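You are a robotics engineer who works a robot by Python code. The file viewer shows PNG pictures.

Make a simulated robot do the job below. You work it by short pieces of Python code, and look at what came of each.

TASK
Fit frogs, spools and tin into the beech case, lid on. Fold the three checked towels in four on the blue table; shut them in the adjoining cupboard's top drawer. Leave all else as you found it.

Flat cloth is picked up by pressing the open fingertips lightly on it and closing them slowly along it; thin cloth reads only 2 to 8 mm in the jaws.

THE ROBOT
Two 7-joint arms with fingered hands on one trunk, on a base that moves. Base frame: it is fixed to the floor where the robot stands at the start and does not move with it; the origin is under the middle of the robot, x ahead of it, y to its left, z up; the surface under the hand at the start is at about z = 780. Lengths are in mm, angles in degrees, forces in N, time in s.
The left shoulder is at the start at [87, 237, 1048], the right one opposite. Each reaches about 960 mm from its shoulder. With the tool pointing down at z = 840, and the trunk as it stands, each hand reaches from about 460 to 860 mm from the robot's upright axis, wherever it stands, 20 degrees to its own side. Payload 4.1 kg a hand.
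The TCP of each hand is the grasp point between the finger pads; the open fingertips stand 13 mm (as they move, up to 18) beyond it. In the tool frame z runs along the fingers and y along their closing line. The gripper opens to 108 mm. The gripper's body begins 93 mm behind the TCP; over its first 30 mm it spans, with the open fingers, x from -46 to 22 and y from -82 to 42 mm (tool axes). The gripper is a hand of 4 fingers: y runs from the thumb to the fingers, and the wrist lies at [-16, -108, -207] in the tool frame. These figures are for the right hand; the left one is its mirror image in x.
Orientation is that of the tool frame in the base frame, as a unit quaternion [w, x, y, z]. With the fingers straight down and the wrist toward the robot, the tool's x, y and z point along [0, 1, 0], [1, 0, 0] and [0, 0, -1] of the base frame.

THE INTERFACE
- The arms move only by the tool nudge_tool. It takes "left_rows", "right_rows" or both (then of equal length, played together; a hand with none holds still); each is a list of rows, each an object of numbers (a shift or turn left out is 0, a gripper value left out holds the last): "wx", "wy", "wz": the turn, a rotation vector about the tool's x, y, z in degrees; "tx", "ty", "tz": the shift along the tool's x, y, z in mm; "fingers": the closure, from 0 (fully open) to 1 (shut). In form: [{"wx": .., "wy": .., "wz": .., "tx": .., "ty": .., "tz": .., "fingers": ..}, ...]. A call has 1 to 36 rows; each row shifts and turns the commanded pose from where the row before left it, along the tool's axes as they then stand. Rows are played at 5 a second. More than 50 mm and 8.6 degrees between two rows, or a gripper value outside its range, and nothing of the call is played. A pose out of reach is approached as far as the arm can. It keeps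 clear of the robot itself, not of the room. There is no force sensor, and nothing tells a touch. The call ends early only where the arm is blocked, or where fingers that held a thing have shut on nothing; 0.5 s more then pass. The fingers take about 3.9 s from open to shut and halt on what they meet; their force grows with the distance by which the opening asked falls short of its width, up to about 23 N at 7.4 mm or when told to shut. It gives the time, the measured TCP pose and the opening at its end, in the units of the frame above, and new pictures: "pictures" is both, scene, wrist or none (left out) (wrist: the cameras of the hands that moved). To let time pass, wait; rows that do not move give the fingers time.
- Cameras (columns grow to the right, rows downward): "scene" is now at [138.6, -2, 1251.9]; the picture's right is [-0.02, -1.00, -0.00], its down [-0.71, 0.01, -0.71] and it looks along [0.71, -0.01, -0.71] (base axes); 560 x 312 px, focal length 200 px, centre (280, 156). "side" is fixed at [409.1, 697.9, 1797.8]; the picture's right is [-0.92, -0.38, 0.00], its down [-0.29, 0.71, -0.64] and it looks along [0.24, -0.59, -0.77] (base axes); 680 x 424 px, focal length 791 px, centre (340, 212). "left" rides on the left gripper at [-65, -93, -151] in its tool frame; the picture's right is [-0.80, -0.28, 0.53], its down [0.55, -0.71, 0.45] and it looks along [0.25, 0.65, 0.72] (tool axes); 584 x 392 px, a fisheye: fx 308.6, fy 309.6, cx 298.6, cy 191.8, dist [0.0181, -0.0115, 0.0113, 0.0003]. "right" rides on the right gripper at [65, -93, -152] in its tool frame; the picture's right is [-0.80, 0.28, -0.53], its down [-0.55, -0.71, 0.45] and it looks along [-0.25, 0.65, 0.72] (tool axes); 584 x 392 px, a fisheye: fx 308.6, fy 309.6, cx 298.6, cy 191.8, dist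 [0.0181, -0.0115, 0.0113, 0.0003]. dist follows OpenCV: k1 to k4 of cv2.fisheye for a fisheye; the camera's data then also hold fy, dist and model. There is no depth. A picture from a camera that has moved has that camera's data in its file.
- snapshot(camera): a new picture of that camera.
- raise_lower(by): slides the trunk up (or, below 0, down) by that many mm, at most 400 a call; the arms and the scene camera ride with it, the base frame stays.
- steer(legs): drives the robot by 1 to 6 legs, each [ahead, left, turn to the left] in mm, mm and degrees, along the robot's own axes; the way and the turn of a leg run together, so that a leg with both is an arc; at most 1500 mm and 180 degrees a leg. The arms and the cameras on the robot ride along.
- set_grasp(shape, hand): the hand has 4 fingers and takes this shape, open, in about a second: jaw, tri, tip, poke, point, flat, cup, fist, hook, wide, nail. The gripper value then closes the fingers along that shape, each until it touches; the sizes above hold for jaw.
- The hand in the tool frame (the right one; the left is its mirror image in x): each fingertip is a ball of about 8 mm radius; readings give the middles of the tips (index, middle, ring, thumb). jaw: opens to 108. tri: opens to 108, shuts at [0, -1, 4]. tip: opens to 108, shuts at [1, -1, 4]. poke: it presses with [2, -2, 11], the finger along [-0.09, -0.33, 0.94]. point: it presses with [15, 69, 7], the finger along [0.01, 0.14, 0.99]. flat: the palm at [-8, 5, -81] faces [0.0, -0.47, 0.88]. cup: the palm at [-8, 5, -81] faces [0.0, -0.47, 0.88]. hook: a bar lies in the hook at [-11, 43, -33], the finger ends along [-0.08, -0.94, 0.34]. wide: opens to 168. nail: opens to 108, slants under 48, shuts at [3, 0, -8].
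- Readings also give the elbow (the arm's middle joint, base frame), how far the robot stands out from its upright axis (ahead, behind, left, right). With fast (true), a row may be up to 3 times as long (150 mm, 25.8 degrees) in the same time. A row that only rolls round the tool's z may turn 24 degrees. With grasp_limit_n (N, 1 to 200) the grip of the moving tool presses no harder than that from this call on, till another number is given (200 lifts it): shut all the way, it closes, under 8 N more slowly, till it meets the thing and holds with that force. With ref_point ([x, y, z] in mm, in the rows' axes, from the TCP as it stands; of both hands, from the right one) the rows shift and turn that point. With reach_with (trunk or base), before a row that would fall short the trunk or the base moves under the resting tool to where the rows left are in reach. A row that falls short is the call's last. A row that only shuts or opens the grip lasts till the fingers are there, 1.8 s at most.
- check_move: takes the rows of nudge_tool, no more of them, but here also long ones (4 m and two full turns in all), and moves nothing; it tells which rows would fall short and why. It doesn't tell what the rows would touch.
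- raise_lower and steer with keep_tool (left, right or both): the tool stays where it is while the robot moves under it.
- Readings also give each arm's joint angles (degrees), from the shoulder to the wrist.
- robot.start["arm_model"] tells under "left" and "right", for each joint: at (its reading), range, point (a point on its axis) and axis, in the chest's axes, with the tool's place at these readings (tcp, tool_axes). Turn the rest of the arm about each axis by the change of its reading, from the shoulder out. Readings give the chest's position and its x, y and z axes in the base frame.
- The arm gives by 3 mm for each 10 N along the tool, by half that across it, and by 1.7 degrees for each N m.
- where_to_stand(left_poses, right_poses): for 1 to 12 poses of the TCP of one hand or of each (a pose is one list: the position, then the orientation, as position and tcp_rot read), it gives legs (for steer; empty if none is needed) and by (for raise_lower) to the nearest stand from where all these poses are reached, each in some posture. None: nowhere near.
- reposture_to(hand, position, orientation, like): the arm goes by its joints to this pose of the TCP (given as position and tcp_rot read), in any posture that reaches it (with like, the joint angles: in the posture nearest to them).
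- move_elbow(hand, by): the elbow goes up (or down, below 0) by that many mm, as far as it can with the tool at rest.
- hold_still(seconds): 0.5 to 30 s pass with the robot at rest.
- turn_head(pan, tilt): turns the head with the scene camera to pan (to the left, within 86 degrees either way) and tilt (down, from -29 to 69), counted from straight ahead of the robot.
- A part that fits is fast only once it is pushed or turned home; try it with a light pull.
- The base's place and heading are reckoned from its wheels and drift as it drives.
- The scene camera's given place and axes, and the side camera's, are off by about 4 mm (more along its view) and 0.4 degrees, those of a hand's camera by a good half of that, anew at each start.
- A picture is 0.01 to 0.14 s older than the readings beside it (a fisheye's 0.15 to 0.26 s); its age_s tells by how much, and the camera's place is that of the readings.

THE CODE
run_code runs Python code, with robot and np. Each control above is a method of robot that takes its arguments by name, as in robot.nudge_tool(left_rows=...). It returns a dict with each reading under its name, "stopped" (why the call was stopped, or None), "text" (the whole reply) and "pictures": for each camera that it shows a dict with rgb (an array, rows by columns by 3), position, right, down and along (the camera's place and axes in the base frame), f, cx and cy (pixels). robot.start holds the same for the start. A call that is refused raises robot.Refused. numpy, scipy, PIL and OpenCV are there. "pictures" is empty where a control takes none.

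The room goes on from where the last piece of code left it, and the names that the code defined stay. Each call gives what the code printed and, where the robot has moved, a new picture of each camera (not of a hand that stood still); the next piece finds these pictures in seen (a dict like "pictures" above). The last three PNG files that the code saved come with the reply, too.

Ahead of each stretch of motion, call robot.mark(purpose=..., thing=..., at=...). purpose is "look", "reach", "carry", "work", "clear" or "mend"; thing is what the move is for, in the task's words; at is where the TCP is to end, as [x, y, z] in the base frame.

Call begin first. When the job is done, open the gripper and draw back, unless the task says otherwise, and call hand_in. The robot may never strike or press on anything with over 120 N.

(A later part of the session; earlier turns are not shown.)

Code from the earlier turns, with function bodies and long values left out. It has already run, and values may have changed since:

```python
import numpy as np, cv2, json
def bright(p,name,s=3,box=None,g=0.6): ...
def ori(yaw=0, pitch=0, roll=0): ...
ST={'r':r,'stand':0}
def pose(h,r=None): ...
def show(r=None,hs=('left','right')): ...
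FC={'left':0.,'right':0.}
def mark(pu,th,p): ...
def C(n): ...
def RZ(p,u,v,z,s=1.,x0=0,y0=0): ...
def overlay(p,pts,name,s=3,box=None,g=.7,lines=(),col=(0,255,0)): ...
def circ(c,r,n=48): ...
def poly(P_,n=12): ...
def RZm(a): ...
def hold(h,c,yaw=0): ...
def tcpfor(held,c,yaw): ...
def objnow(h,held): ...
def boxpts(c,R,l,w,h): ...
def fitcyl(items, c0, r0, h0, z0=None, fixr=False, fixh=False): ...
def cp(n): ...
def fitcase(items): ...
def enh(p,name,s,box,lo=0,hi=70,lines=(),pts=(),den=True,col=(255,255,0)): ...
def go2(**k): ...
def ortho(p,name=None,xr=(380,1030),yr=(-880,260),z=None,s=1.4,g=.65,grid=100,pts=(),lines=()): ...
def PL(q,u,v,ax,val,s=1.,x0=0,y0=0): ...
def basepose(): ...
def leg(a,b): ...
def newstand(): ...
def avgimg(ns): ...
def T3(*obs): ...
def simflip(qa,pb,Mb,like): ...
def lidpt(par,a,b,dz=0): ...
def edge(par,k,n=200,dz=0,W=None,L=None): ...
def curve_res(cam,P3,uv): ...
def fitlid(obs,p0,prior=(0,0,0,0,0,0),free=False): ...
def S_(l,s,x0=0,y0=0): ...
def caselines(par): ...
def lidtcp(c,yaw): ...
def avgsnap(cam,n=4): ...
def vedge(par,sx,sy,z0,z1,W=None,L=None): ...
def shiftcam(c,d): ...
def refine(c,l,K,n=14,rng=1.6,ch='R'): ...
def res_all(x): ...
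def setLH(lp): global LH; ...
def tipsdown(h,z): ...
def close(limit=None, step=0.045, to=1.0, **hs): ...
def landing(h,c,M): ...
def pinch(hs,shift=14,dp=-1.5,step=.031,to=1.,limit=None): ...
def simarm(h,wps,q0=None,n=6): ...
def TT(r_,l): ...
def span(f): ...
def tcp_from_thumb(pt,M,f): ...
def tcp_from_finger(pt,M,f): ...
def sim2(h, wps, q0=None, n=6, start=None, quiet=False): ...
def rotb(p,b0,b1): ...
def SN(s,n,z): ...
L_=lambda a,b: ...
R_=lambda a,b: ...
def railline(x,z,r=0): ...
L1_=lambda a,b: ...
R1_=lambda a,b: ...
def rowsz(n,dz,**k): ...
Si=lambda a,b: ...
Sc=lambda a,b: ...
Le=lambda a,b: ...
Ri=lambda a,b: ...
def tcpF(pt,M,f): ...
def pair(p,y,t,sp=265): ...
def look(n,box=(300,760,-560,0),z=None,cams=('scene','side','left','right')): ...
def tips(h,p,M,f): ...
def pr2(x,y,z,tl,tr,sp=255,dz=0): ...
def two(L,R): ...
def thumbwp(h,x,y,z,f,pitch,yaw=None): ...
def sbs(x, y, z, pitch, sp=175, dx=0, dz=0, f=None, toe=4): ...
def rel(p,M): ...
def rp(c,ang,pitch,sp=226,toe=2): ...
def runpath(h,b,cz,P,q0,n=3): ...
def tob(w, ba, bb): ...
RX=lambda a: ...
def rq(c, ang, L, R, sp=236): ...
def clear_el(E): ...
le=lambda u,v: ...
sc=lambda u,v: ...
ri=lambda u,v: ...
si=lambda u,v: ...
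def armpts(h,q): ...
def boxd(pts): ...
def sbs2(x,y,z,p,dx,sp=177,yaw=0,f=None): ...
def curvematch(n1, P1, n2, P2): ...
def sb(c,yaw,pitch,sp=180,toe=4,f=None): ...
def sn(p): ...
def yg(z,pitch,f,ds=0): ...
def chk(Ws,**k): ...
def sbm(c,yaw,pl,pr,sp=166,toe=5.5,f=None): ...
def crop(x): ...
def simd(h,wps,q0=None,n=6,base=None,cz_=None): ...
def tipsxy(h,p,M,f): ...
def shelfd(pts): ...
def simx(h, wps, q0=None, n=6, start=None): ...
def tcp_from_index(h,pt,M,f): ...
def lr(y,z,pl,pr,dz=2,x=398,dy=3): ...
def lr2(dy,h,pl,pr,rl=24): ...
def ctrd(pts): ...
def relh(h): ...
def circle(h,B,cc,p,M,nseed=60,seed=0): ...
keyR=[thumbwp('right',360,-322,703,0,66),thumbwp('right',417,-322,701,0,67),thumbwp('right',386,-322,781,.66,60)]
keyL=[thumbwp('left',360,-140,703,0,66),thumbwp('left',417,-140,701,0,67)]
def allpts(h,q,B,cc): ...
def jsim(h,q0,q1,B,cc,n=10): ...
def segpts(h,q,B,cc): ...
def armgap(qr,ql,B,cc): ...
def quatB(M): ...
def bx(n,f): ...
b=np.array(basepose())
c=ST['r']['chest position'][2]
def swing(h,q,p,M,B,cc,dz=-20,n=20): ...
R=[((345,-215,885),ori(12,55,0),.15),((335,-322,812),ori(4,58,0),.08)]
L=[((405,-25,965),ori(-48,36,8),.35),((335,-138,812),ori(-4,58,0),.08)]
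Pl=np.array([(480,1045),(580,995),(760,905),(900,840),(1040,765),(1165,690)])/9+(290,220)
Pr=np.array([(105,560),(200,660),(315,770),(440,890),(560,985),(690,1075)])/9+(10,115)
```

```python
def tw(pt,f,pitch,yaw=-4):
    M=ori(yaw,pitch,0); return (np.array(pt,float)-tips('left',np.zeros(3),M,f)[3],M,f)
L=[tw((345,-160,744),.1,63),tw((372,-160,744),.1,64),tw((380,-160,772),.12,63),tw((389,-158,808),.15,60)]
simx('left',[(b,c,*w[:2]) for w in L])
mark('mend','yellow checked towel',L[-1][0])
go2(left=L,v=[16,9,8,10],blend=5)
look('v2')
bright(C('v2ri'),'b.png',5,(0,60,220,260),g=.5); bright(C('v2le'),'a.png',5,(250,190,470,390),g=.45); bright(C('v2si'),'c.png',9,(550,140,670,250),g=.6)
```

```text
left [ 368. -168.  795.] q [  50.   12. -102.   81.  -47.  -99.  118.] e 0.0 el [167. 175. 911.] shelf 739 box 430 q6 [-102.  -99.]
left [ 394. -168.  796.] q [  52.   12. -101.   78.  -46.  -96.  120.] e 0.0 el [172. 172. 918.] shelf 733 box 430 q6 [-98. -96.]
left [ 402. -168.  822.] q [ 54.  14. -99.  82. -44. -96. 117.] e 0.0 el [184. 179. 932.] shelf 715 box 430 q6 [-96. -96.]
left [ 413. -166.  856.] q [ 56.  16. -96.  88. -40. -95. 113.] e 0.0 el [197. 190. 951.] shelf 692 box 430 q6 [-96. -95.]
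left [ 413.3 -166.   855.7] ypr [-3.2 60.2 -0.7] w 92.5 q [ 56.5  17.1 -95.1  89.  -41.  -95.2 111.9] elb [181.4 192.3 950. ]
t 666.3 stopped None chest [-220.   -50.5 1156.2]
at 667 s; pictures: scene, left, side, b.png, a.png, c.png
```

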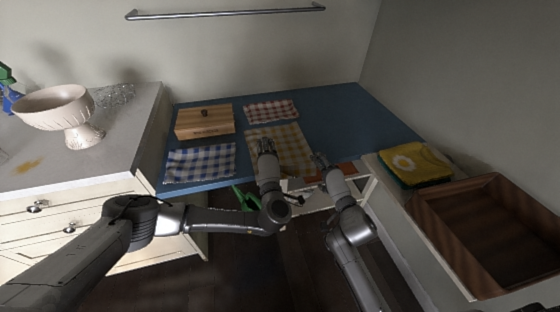

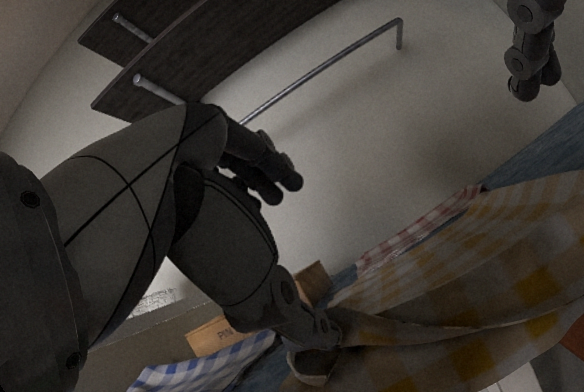

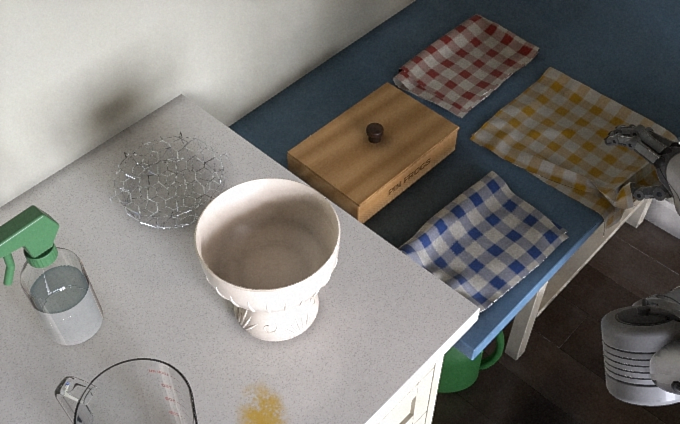

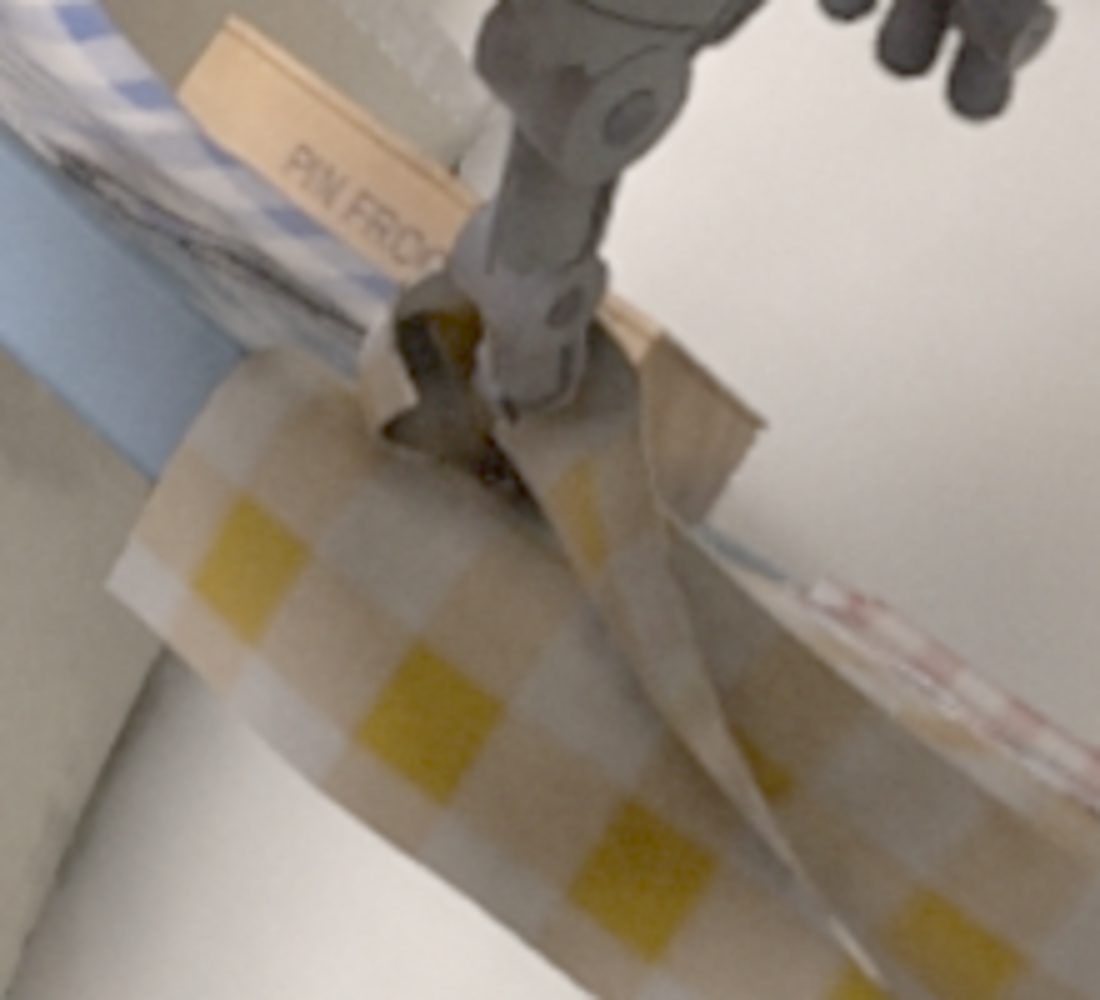

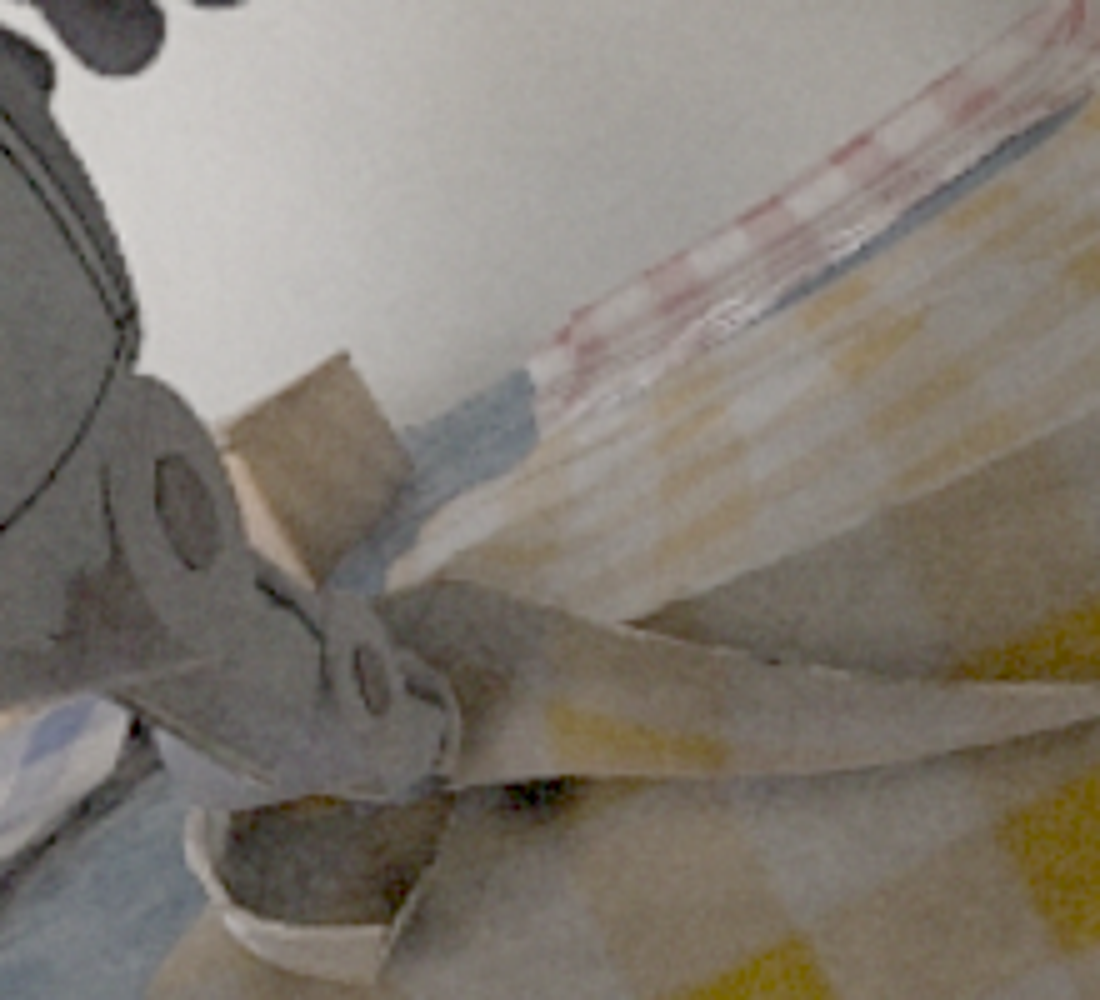

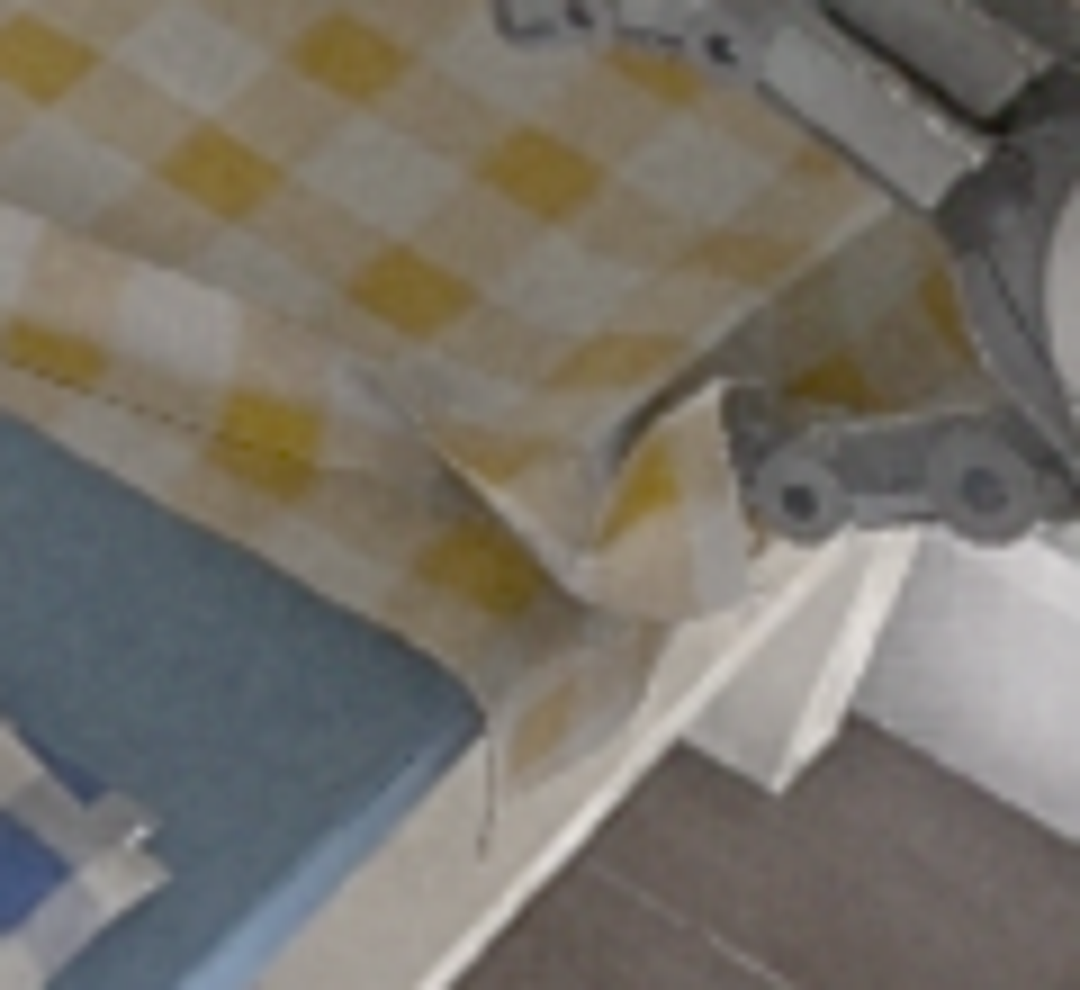

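```python
L=[tw((386,-148,801),.15,61),tw((388,-112,800),.15,61),tw((386,-88,798),.15,61)]
go2(left=L,v=8,blend=6)
look('v3')
bright(C('v3ri'),'b.png',5,(0,60,220,260),g=.5); bright(C('v3le'),'a.png',2,g=.45); bright(C('v3si'),'c.png',9,(550,140,670,250),g=.6)
```

```text
left [409.8 -94.8 846.4] ypr [-4.3 60.7 -0.1] w 92.5 q [ 54.2  26.9 -97.1  96.3 -44.9 -94.7 114.5] elb [175.6 259.5 957. ]
t 669.2 stopped None chest [-220.   -50.1 1156.9]
at 670 s; pictures: scene, left, side, b.png, a.png, c.png
```

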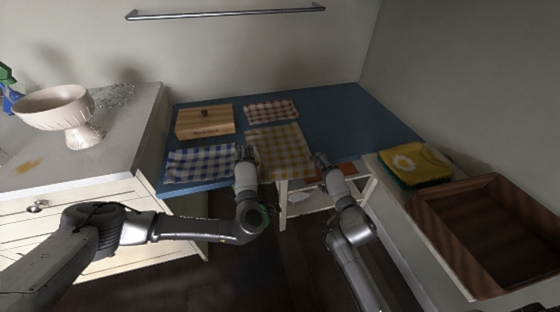

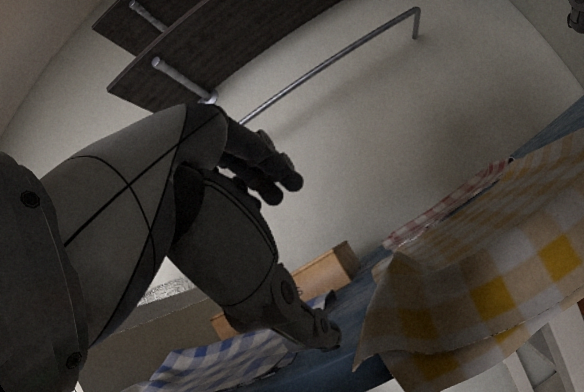

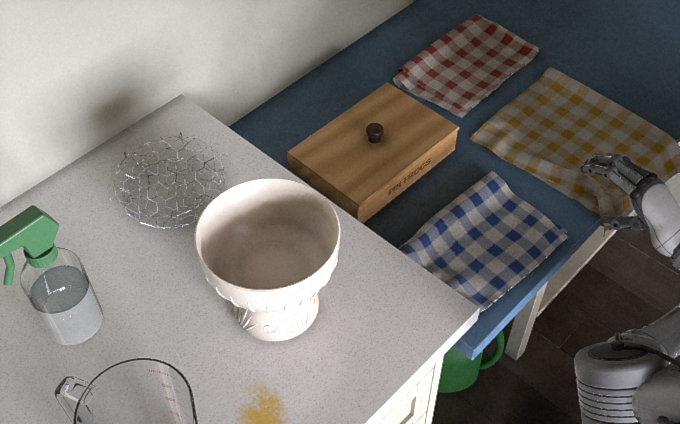

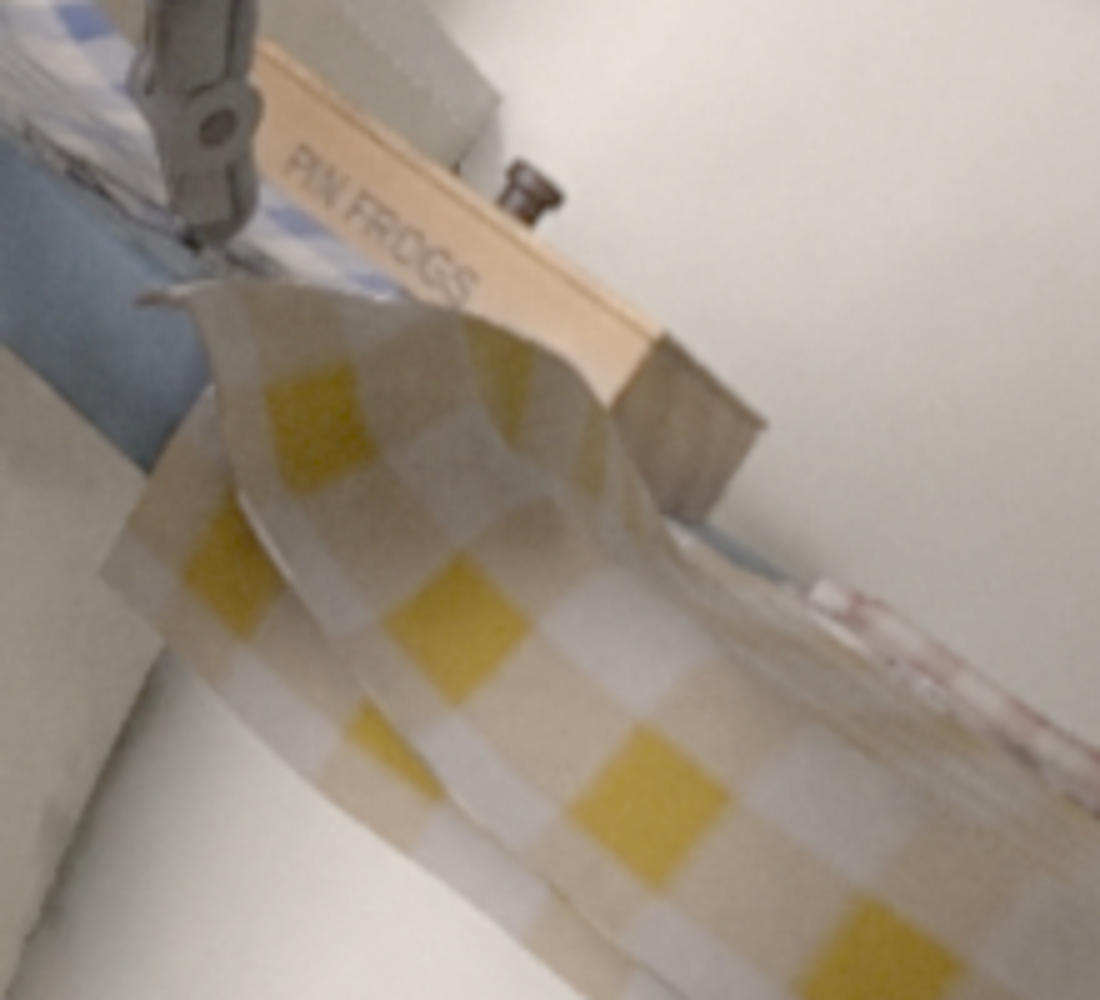

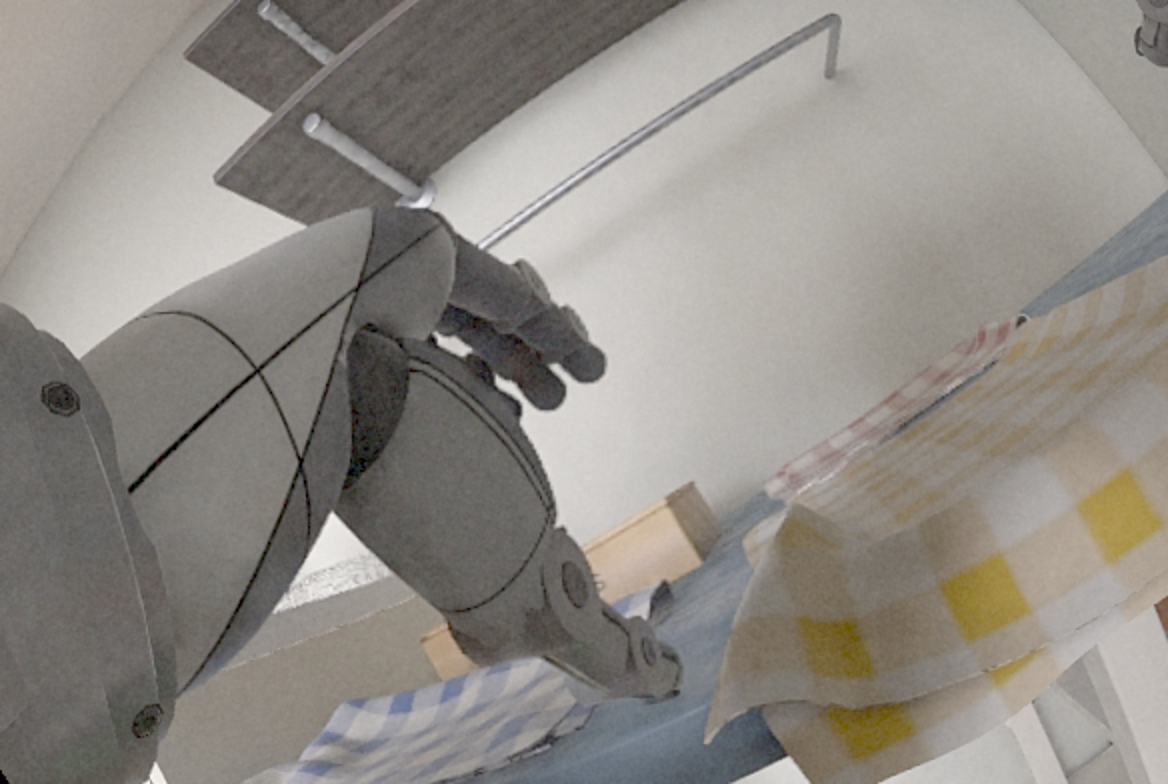

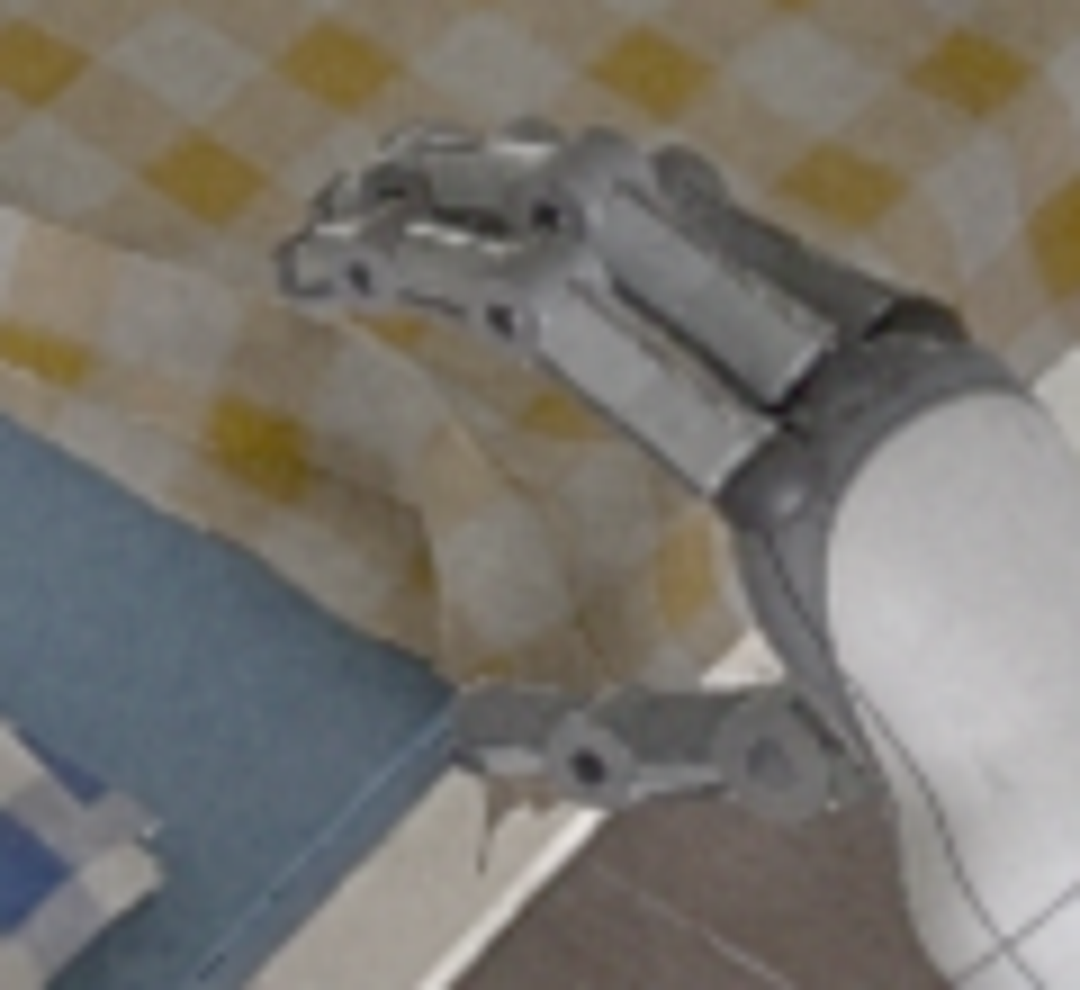

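```python
show()
look('n0')
ortho(C('n0sc'),'o1.png',xr=(300,950),yr=(-480,260),z=786,s=1.3,grid=50)
bright(C('n0si'),'o2.png',2,None,1.0)
```

```text
left [409.8 -94.8 846.4] ypr [-4.3 60.7 -0.1] w 92.5 q [ 54.2  26.9 -97.1  96.3 -44.9 -94.7 114.5] elb [175.6 259.5 957. ]
right [ 334.6 -320.9  812.1] ypr [ 4.1 57.7 -0. ] w 97.9 q [-11.5   8.  -11.4 111.  -34.4  -3.5  39.8] elb [-241.7 -334.2  777. ]
t 669.2 stopped None chest [-220.   -50.1 1156.9]
at 670 s; pictures: o1.png, o2.png
```

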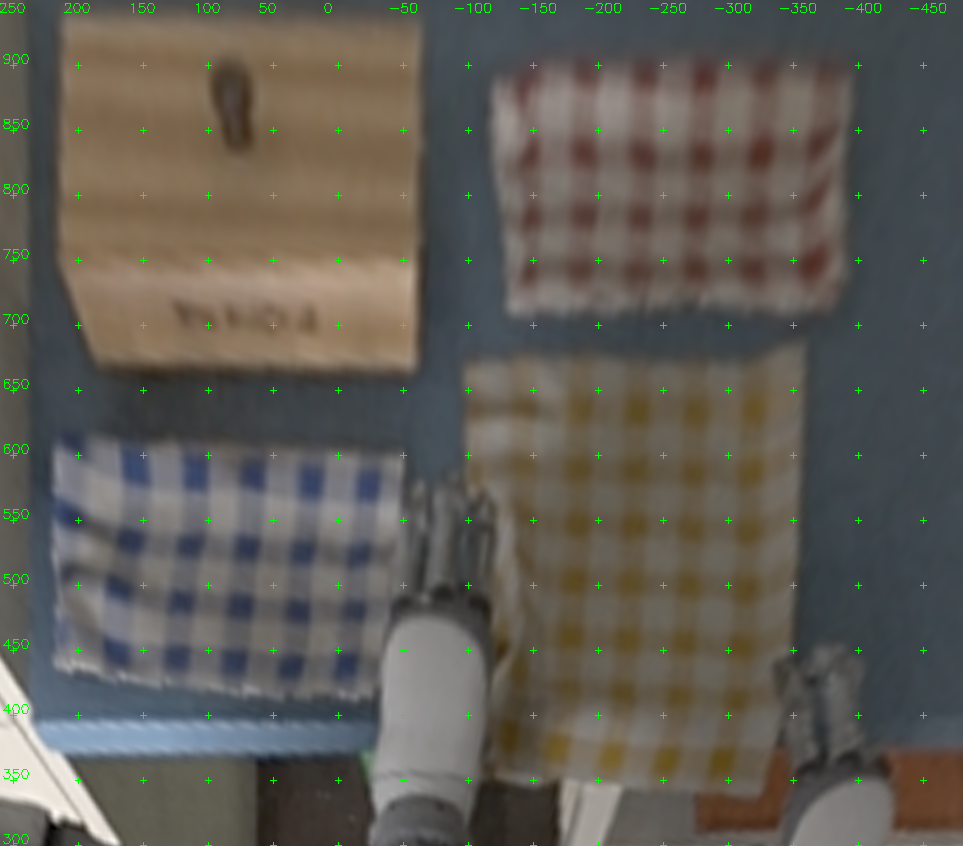

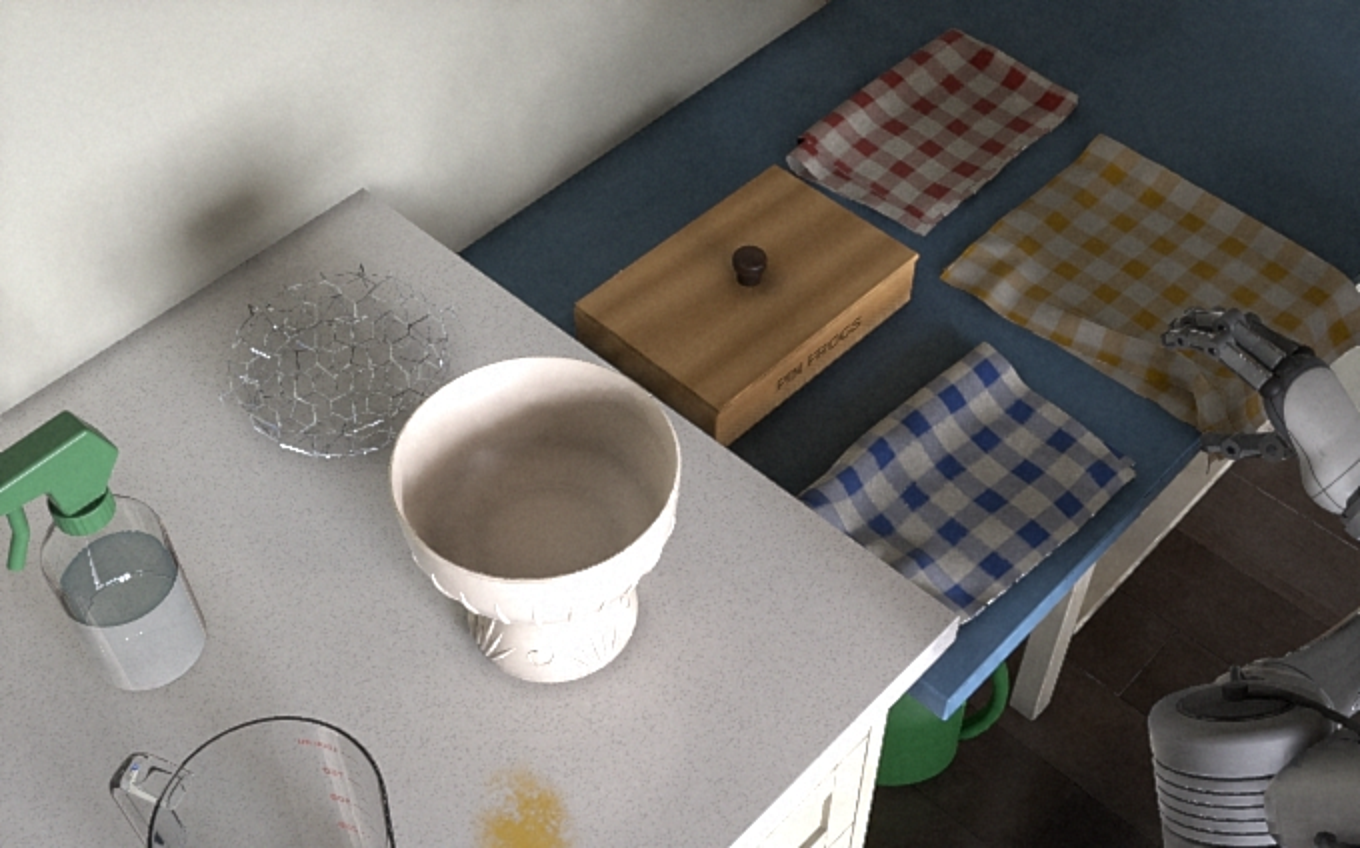

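```python
bright(C('n0le'),'o1.png',2,None,1.0)
bright(C('n0ri'),'o2.png',2,None,1.0)
print(FC, b, c, basepose())
```

```text
{'left': 0.15, 'right': 0.08} [-223.2  -49.5   -3.6] 1156.6 [-225.   -49.8   -3.6]
at 670 s; pictures: o1.png, o2.png
```

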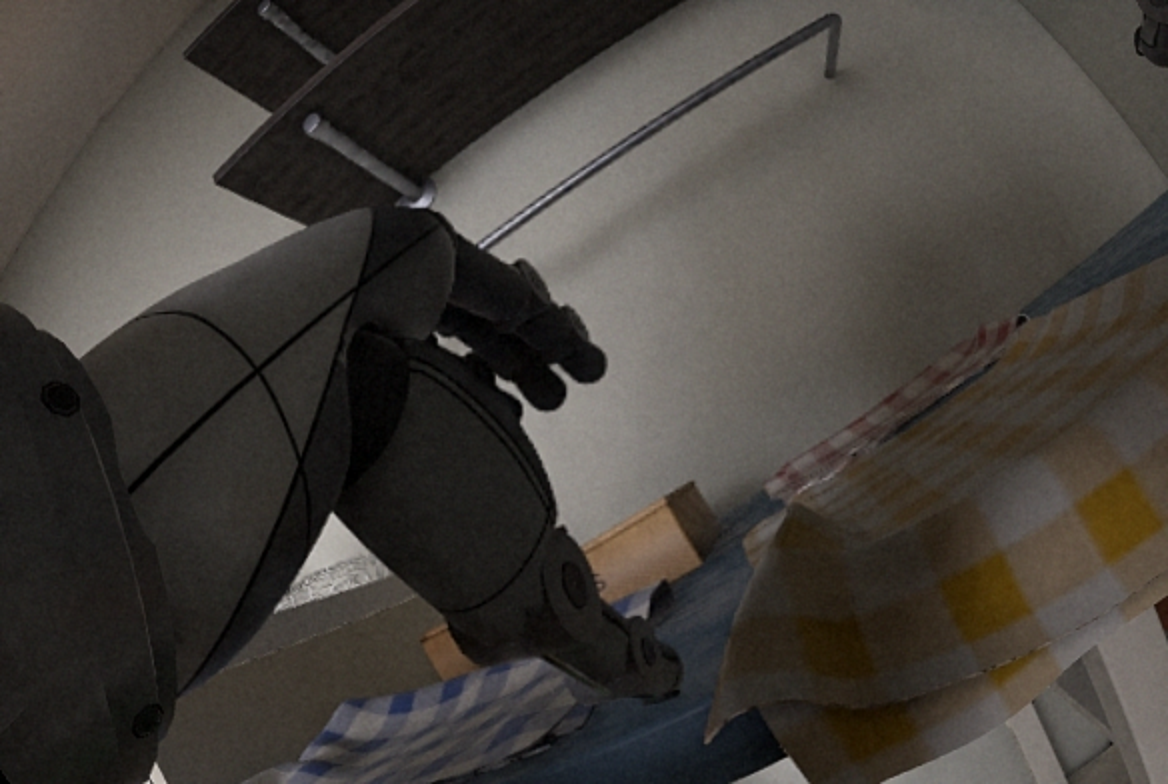

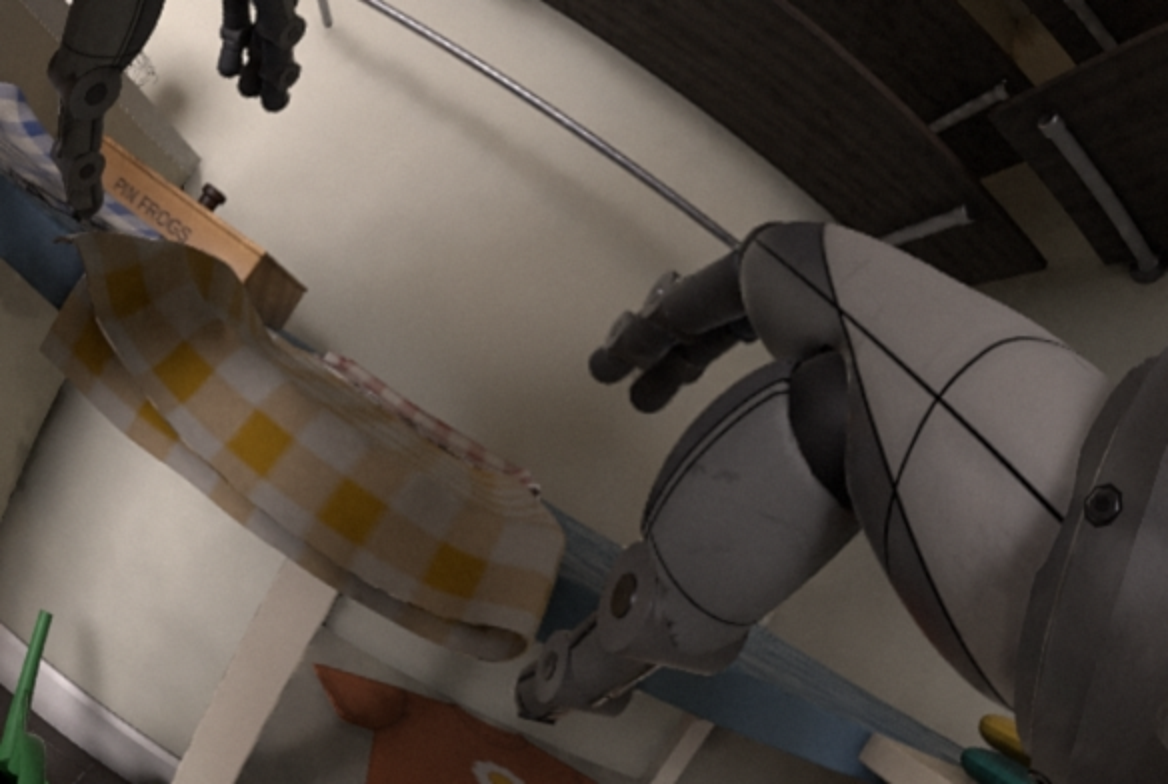

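```python
print(T3(('n0le',708,742,2,0,0),('n0ri',57,240,2,0,0)))
for (u,v) in ((42,347),(200,487),(400,625),(500,660),(535,625)):
    print((u,v),PL(C('n0ri'),u,v,0,385,2),PL(C('n0ri'),u,v,0,370,2))
TP=[(360,703,0,66),(417,701,0,67),(404,730,.03,67),(388,750,.12,65),(386,770,.4,62),(386,781,.66,60)]
for h,y in (('left',-138),('right',-318)):
    for x,z,f,p in TP:
        w=thumbwp(h,x,y,z,f,p); print(h,w[0].round(),tips(h,*w)[[0,2,3]].tolist())
b=basepose(); c=ST['r']['chest position'][2]
simx('right',[(b,c,*thumbwp('right',x,-318,z,f,p)[:2]) for x,z,f,p in TP]+[(b,c,np.array([403,-318,850.]),ori(4,56,0)),(b,c,np.array([440,-318,975.]),ori(4,47,0)),(b,c,np.array([450,-318,1092.]),ori(4,36,0))])
simx('left',[(b,c,*thumbwp('left',x,-138,z,f,p)[:2]) for x,z,f,p in TP]+[(b,c,np.array([403,-138,850.]),ori(-4,56,0)),(b,c,np.array([440,-138,975.]),ori(-4,47,0)),(b,c,np.array([450,-138,1092.]),ori(-4,36,0))])
```

```text
(array([372.5, -97.1, 779.9]), [0.7, 0.7])
(42, 347) [ 385.  -108.7  738.4] [ 370.  -119.   743.3]
(200, 487) [ 385.  -203.2  735.6] [ 370.  -207.5  740.7]
(400, 625) [ 385.  -296.8  733.4] [ 370.  -295.   738.5]
(500, 660) [ 385.  -337.8  740.6] [ 370.  -333.4  745.3]
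(535, 625) [ 385.  -342.2  760.3] [ 370.  -337.5  763.7]
left [ 382. -138.  760.] [[410.5, -149.0, 814.8], [409.4, -111.8, 816.5], [360.3, -129.4, 703.1]]
left [ 438. -138.  759.] [[465.5, -148.9, 813.7], [464.4, -111.7, 815.3], [417.3, -129.5, 701.1]]
left [ 425. -138.  786.] [[451.3, -148.9, 839.8], [450.2, -111.7, 841.3], [404.3, -129.8, 730.1]]
left [ 409. -138.  801.] [[435.0, -148.9, 849.4], [434.0, -111.7, 851.1], [388.2, -130.5, 750.1]]
left [ 402. -138.  807.] [[424.3, -148.5, 840.6], [423.3, -111.4, 842.4], [386.1, -133.0, 770.1]]
left [ 397. -138.  805.] [[413.0, -148.1, 826.3], [412.1, -111.0, 828.3], [385.9, -135.5, 781.1]]
right [ 382. -318.  760.] [[410.5, -307.0, 814.8], [409.4, -344.2, 816.5], [360.3, -326.6, 703.1]]
right [ 438. -318.  759.] [[465.5, -307.1, 813.7], [464.4, -344.3, 815.3], [417.3, -326.5, 701.1]]
right [ 425. -318.  786.] [[451.3, -307.1, 839.8], [450.2, -344.3, 841.3], [404.3, -326.2, 730.1]]
right [ 409. -318.  801.] [[435.0, -307.1, 849.4], [434.0, -344.3, 851.1], [388.2, -325.5, 750.1]]
right [ 402. -318.  807.] [[424.3, -307.5, 840.6], [423.3, -344.6, 842.4], [386.1, -323.0, 770.1]]
right [ 397. -318.  805.] [[413.0, -307.9, 826.3], [412.1, -345.0, 828.3], [385.9, -320.5, 781.1]]
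right [ 382. -318.  760.] q [ -6.  -4.  -0.  90. -31.  20.  27.] e 0.0 el [-172. -266.  774.] shelf 468 box 212 q6 [ 1. 20.]
right [ 438. -318.  759.] q [  3.  -5.   3.  81. -29.  22.  24.] e 0.0 el [-115. -266.  778.] shelf 480 box 215 q6 [20. 22.]
right [ 425. -318.  786.] q [  1.  -3.   0.  88. -30.  17.  28.] e 0.0 el [-132. -272.  776.] shelf 479 box 216 q6 [17. 21.]
right [ 409. -318.  801.] q [ -2.  -1.  -3.  94. -32.  11.  31.] e 0.0 el [-151. -285.  774.] shelf 477 box 215 q6 [11. 16.]
right [ 402. -318.  807.] q [ -3.   2.  -6.  98. -32.   5.  34.] e 0.0 el [-159. -303.  774.] shelf 473 box 215 q6 [ 5. 10.]
right [ 397. -318.  805.] q [ -4.   4.  -7. 100. -32.   1.  36.] e 0.0 el [-165. -314.  774.] shelf 470 box 215 q6 [1. 4.]
right [ 403. -318.  850.] q [ -1.  13. -14. 108. -29. -15.  40.] e 0.0 el [-148. -372.  782.] shelf 457 box 193 q6 [-15.  -1.]
right [ 440. -318.  975.] q [ 17.  30. -21. 121.  -8. -50.  40.] e 0.0 el [ -32. -473.  846.] shelf 423 box 92 q6 [-50. -22.]
right [ 450. -318. 1092.] q [ 38.  38. -19. 126.  15. -78.  40.] e 0.0 el [  76. -509.  947.] shelf 327 box 69 q6 [-78. -56.]
left [ 382. -138.  760.] q [  47.   14. -103.   74.  -51.  -96.  124.] e 0.0 el [153. 190. 899.] shelf 706 box 459 q6 [-96. -94.]
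left [ 438. -138.  759.] q [  50.   12. -102.   65.  -49.  -90.  130.] e 0.0 el [164. 178. 910.] shelf 744 box 459 q6 [-95. -90.]
left [ 425. -138.  786.] q [  51.   15. -101.   73.  -49.  -93.  125.] e 0.0 el [171. 191. 919.] shelf 733 box 460 q6 [-93. -91.]
left [ 409. -138.  801.] q [  51.   16. -100.   79.  -48.  -94.  121.] e 0.0 el [174. 200. 923.] shelf 728 box 460 q6 [-94. -93.]
left [ 402. -138.  807.] q [ 51.  17. -99.  84. -46. -94. 118.] e 0.0 el [176. 207. 926.] shelf 724 box 459 q6 [-94. -94.]
left [ 397. -138.  805.] q [ 51.  18. -99.  86. -45. -94. 117.] e 0.0 el [176. 209. 926.] shelf 725 box 459 q6 [-94. -94.]
left [ 403. -138.  850.] q [ 54.  21. -95.  94. -39. -94. 110.] e 0.0 el [191. 220. 948.] shelf 699 box 459 q6 [-94. -94.]
left [ 440. -138.  975.] q [ 64.  25. -82. 107. -18. -94.  97.] e 0.0 el [ 230.  229. 1021.] shelf 584 box 460 q6 [-94. -94.]
left [ 450. -138. 1092.] q [ 74.  27. -67. 112.   6. -99.  85.] e 0.0 el [ 255.  216. 1096.] shelf 481 box 497 q6 [-99. -95.]
at 670 s; pictures: none, as the robot has not moved
```

```python
def seq(h,y,b,c,c2=None,xl=440):
    s=-4 if h=='left' else 4; c2=c2 or c
    return [(b,c,*thumbwp(h,417,y,701,0,67)[:2]),(b,c,np.array([397,y,801.]),ori(s,58,0)),(b,c,np.array([430,y,975.]),ori(s,47,0)),(b,c2,np.array([xl,y,1092.]),ori(s,36,0)),(b,c2,np.array([xl+234,y,905.]),ori(s,34,0)),(b,c2,np.array([xl+80,y,817.]),ori(s,43,0))]
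for bb,cc in (((-225,-50,-3.6),1216),((-225,10,-3.6),1156),((-225,10,-3.6),1200),((-225,-50,8),1156),((-270,-50,-3.6),1156)):
    print(bb,cc); simx('right',seq('right',-318,bb,cc))
```

```text
(-225, -50, -3.6) 1216
right [ 438. -318.  759.] q [  5.  -6.   6.  69. -25.  31.  18.] e 0.0 el [-100. -261.  840.] shelf 439 box 212 q6 [ 3. 31.]
right [ 397. -318.  801.] q [ -4.  -0.  -4.  91. -31.   9.  31.] e 0.0 el [-163. -291.  832.] shelf 432 box 215 q6 [ 9. 27.]
right [ 430. -318.  975.] q [ 11.  25. -20. 117. -13. -41.  39.] e 0.0 el [ -73. -446.  877.] shelf 389 box 119 q6 [-41.   0.]
right [ 440. -318. 1092.] q [ 30.  35. -20. 126.   9. -73.  38.] e 0.0 el [  38. -497.  961.] shelf 327 box 93 q6 [-73. -47.]
right [ 674. -318.  905.] q [ 45.  19. -24.  58.   4. -27.  33.] e 0.0 el [ 135. -381.  986.] shelf 347 box 111 q6 [-66. -27.]
right [ 520. -318.  817.] q [ 16.  12. -15.  82. -18. -17.  34.] e 0.0 el [ -33. -365.  864.] shelf 383 box 182 q6 [-27. -17.]
(-225, 10, -3.6) 1156
right [ 438. -318.  759.] q [  4.   2.   4.  80. -26.  23.  28.] e 0.0 el [-111. -253.  777.] shelf 473 box 212 q6 [ 1. 23.]
right [ 397. -318.  801.] q [ -3.  13.  -6.  99. -28.   1.  41.] e 0.0 el [-165. -315.  781.] shelf 497 box 215 q6 [ 1. 19.]
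right [ 430. -318.  975.] q [ 14.  41. -19. 121.  -5. -44.  48.] e 0.0 el [ -63. -479.  881.] shelf 440 box 86 q6 [-44.  -8.]
right [ 440. -318. 1092.] q [ 34.  55. -20. 126.  23. -67.  48.] e 0.0 el [  23. -530.  999.] shelf 327 box 72 q6 [-67. -48.]
right [ 674. -318.  905.] q [ 49.  31. -33.  64.  16. -30.  36.] e 0.0 el [ 137. -391.  969.] shelf 347 box 116 q6 [-62. -30.]
right [ 520. -318.  817.] q [ 18.  26. -19.  90.  -9. -23.  40.] e 0.0 el [ -28. -392.  835.] shelf 442 box 160 q6 [-30. -23.]
(-225, 10, -3.6) 1200
right [ 438. -318.  759.] q [  5.   1.   6.  71. -23.  30.  24.] e 0.0 el [-101. -246.  823.] shelf 468 box 212 q6 [ 3. 30.]
right [ 397. -318.  801.] q [ -3.   8.  -3.  92. -28.   8.  37.] e 0.0 el [-163. -288.  821.] shelf 473 box 215 q6 [ 8. 26.]
right [ 430. -318.  975.] q [ 11.  37. -19. 117.  -9. -38.  47.] e 0.0 el [ -82. -459.  902.] shelf 418 box 109 q6 [-38.  -0.]
right [ 440. -318. 1092.] q [ 29.  52. -21. 125.  18. -63.  47.] e 0.0 el [   5. -522. 1012.] shelf 327 box 96 q6 [-63. -43.]
right [ 674. -318.  905.] q [ 47.  28. -32.  59.  13. -24.  36.] e 0.0 el [ 133. -376.  996.] shelf 347 box 134 q6 [-58. -24.]
right [ 520. -318.  817.] q [ 16.  21. -17.  83. -12. -17.  38.] e 0.0 el [ -34. -366.  865.] shelf 419 box 185 q6 [-24. -17.]
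(-225, -50, 8) 1156
right [ 438. -318.  759.] q [ -3.  -3.  12.  88. -27.  21.  26.] e 0.0 el [-115. -263.  773.] shelf 469 box 212 q6 [ 1. 21.]
right [ 397. -318.  801.] q [-12.   6.   2. 107. -30.  -1.  37.] e 0.0 el [-165. -322.  777.] shelf 474 box 215 q6 [-1. 18.]
right [ 430. -318.  975.] q [  4.  34.  -8. 130.  -8. -52.  41.] e 0.0 el [ -36. -479.  842.] shelf 430 box 86 q6 [-52. -10.]
right [ 440. -318. 1092.] q [ 24.  49.  -5. 136.  18. -81.  43.] e 0.0 el [  85. -526.  946.] shelf 327 box 55 q6 [-81. -58.]
right [ 674. -318.  905.] q [ 35.  34. -17.  79.   8. -40.  34.] e 0.0 el [ 153. -419.  921.] shelf 347 box 75 q6 [-75. -40.]
right [ 520. -318.  817.] q [  7.  23.  -8. 100. -14. -29.  38.] e 0.0 el [ -19. -408.  810.] shelf 428 box 139 q6 [-39. -29.]
(-270, -50, -3.6) 1156
right [ 438. -318.  759.] q [ 10.  -5.   5.  74. -27.  22.  23.] e 0.0 el [-114. -267.  786.] shelf 468 box 212 q6 [ 1. 22.]
right [ 397. -318.  801.] q [  3.   5.  -7.  94. -30.  -2.  35.] e 0.0 el [-165. -322.  777.] shelf 469 box 215 q6 [-2. 19.]
right [ 430. -318.  975.] q [ 21.  28. -20. 115.  -7. -48.  39.] e 0.0 el [ -51. -460.  850.] shelf 425 box 105 q6 [-48. -10.]
right [ 440. -318. 1092.] q [ 41.  36. -19. 119.  15. -75.  38.] e 0.0 el [  49. -494.  950.] shelf 327 box 83 q6 [-75. -53.]
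right [ 674. -318.  905.] q [ 56.  19. -27.  48.  12. -26.  30.] e 0.0 el [ 133. -368.  985.] shelf 347 box 106 q6 [-68. -26.]
right [ 520. -318.  817.] q [ 24.  15. -17.  82. -12. -24.  35.] e 0.0 el [ -27. -384.  831.] shelf 415 box 173 q6 [-29. -24.]
at 670 s; pictures: none, as the robot has not moved
```

```python
yl,yr=-138,-318
mark('reach','yellow towel',(397,-138,805))
Lw=[thumbwp('left',345,-100,795,.1,62),thumbwp('left',343,-130,735,.03,65)]+[thumbwp('left',x,yl,z,f,p) for x,z,f,p in TP[:3]]
Rw=[thumbwp('right',318,-320,750,.05,60),thumbwp('right',340,-319,720,.03,64)]+[thumbwp('right',x,yr,z,f,p) for x,z,f,p in TP[:3]]
go2(left=Lw,right=Rw,v=[22,24,20,22,12],df=.06,blend=10)
look('n1')
bright(C('n1le'),'o1.png',2,None,1.0);bright(C('n1ri'),'o2.png',2,None,1.0)
```

```text
left [ 424.9 -138.2  786.3] ypr [-4.3 67.   0.5] w 104.0 q [  52.    15.8 -100.6   74.3  -49.6  -93.8  124.2] elb [159.8 192.8 921. ]
right [ 425.2 -318.3  786.7] ypr [ 3.8 67.1 -0.1] w 104.3 q [  0.8  -0.6  -4.1  92.1 -16.   12.8  15.8] elb [-152.1 -288.1  772. ]
t 672.6 stopped None chest [-219.4  -50.3 1156.5]
at 673 s; pictures: scene, right, left, side, o1.png, o2.png
```

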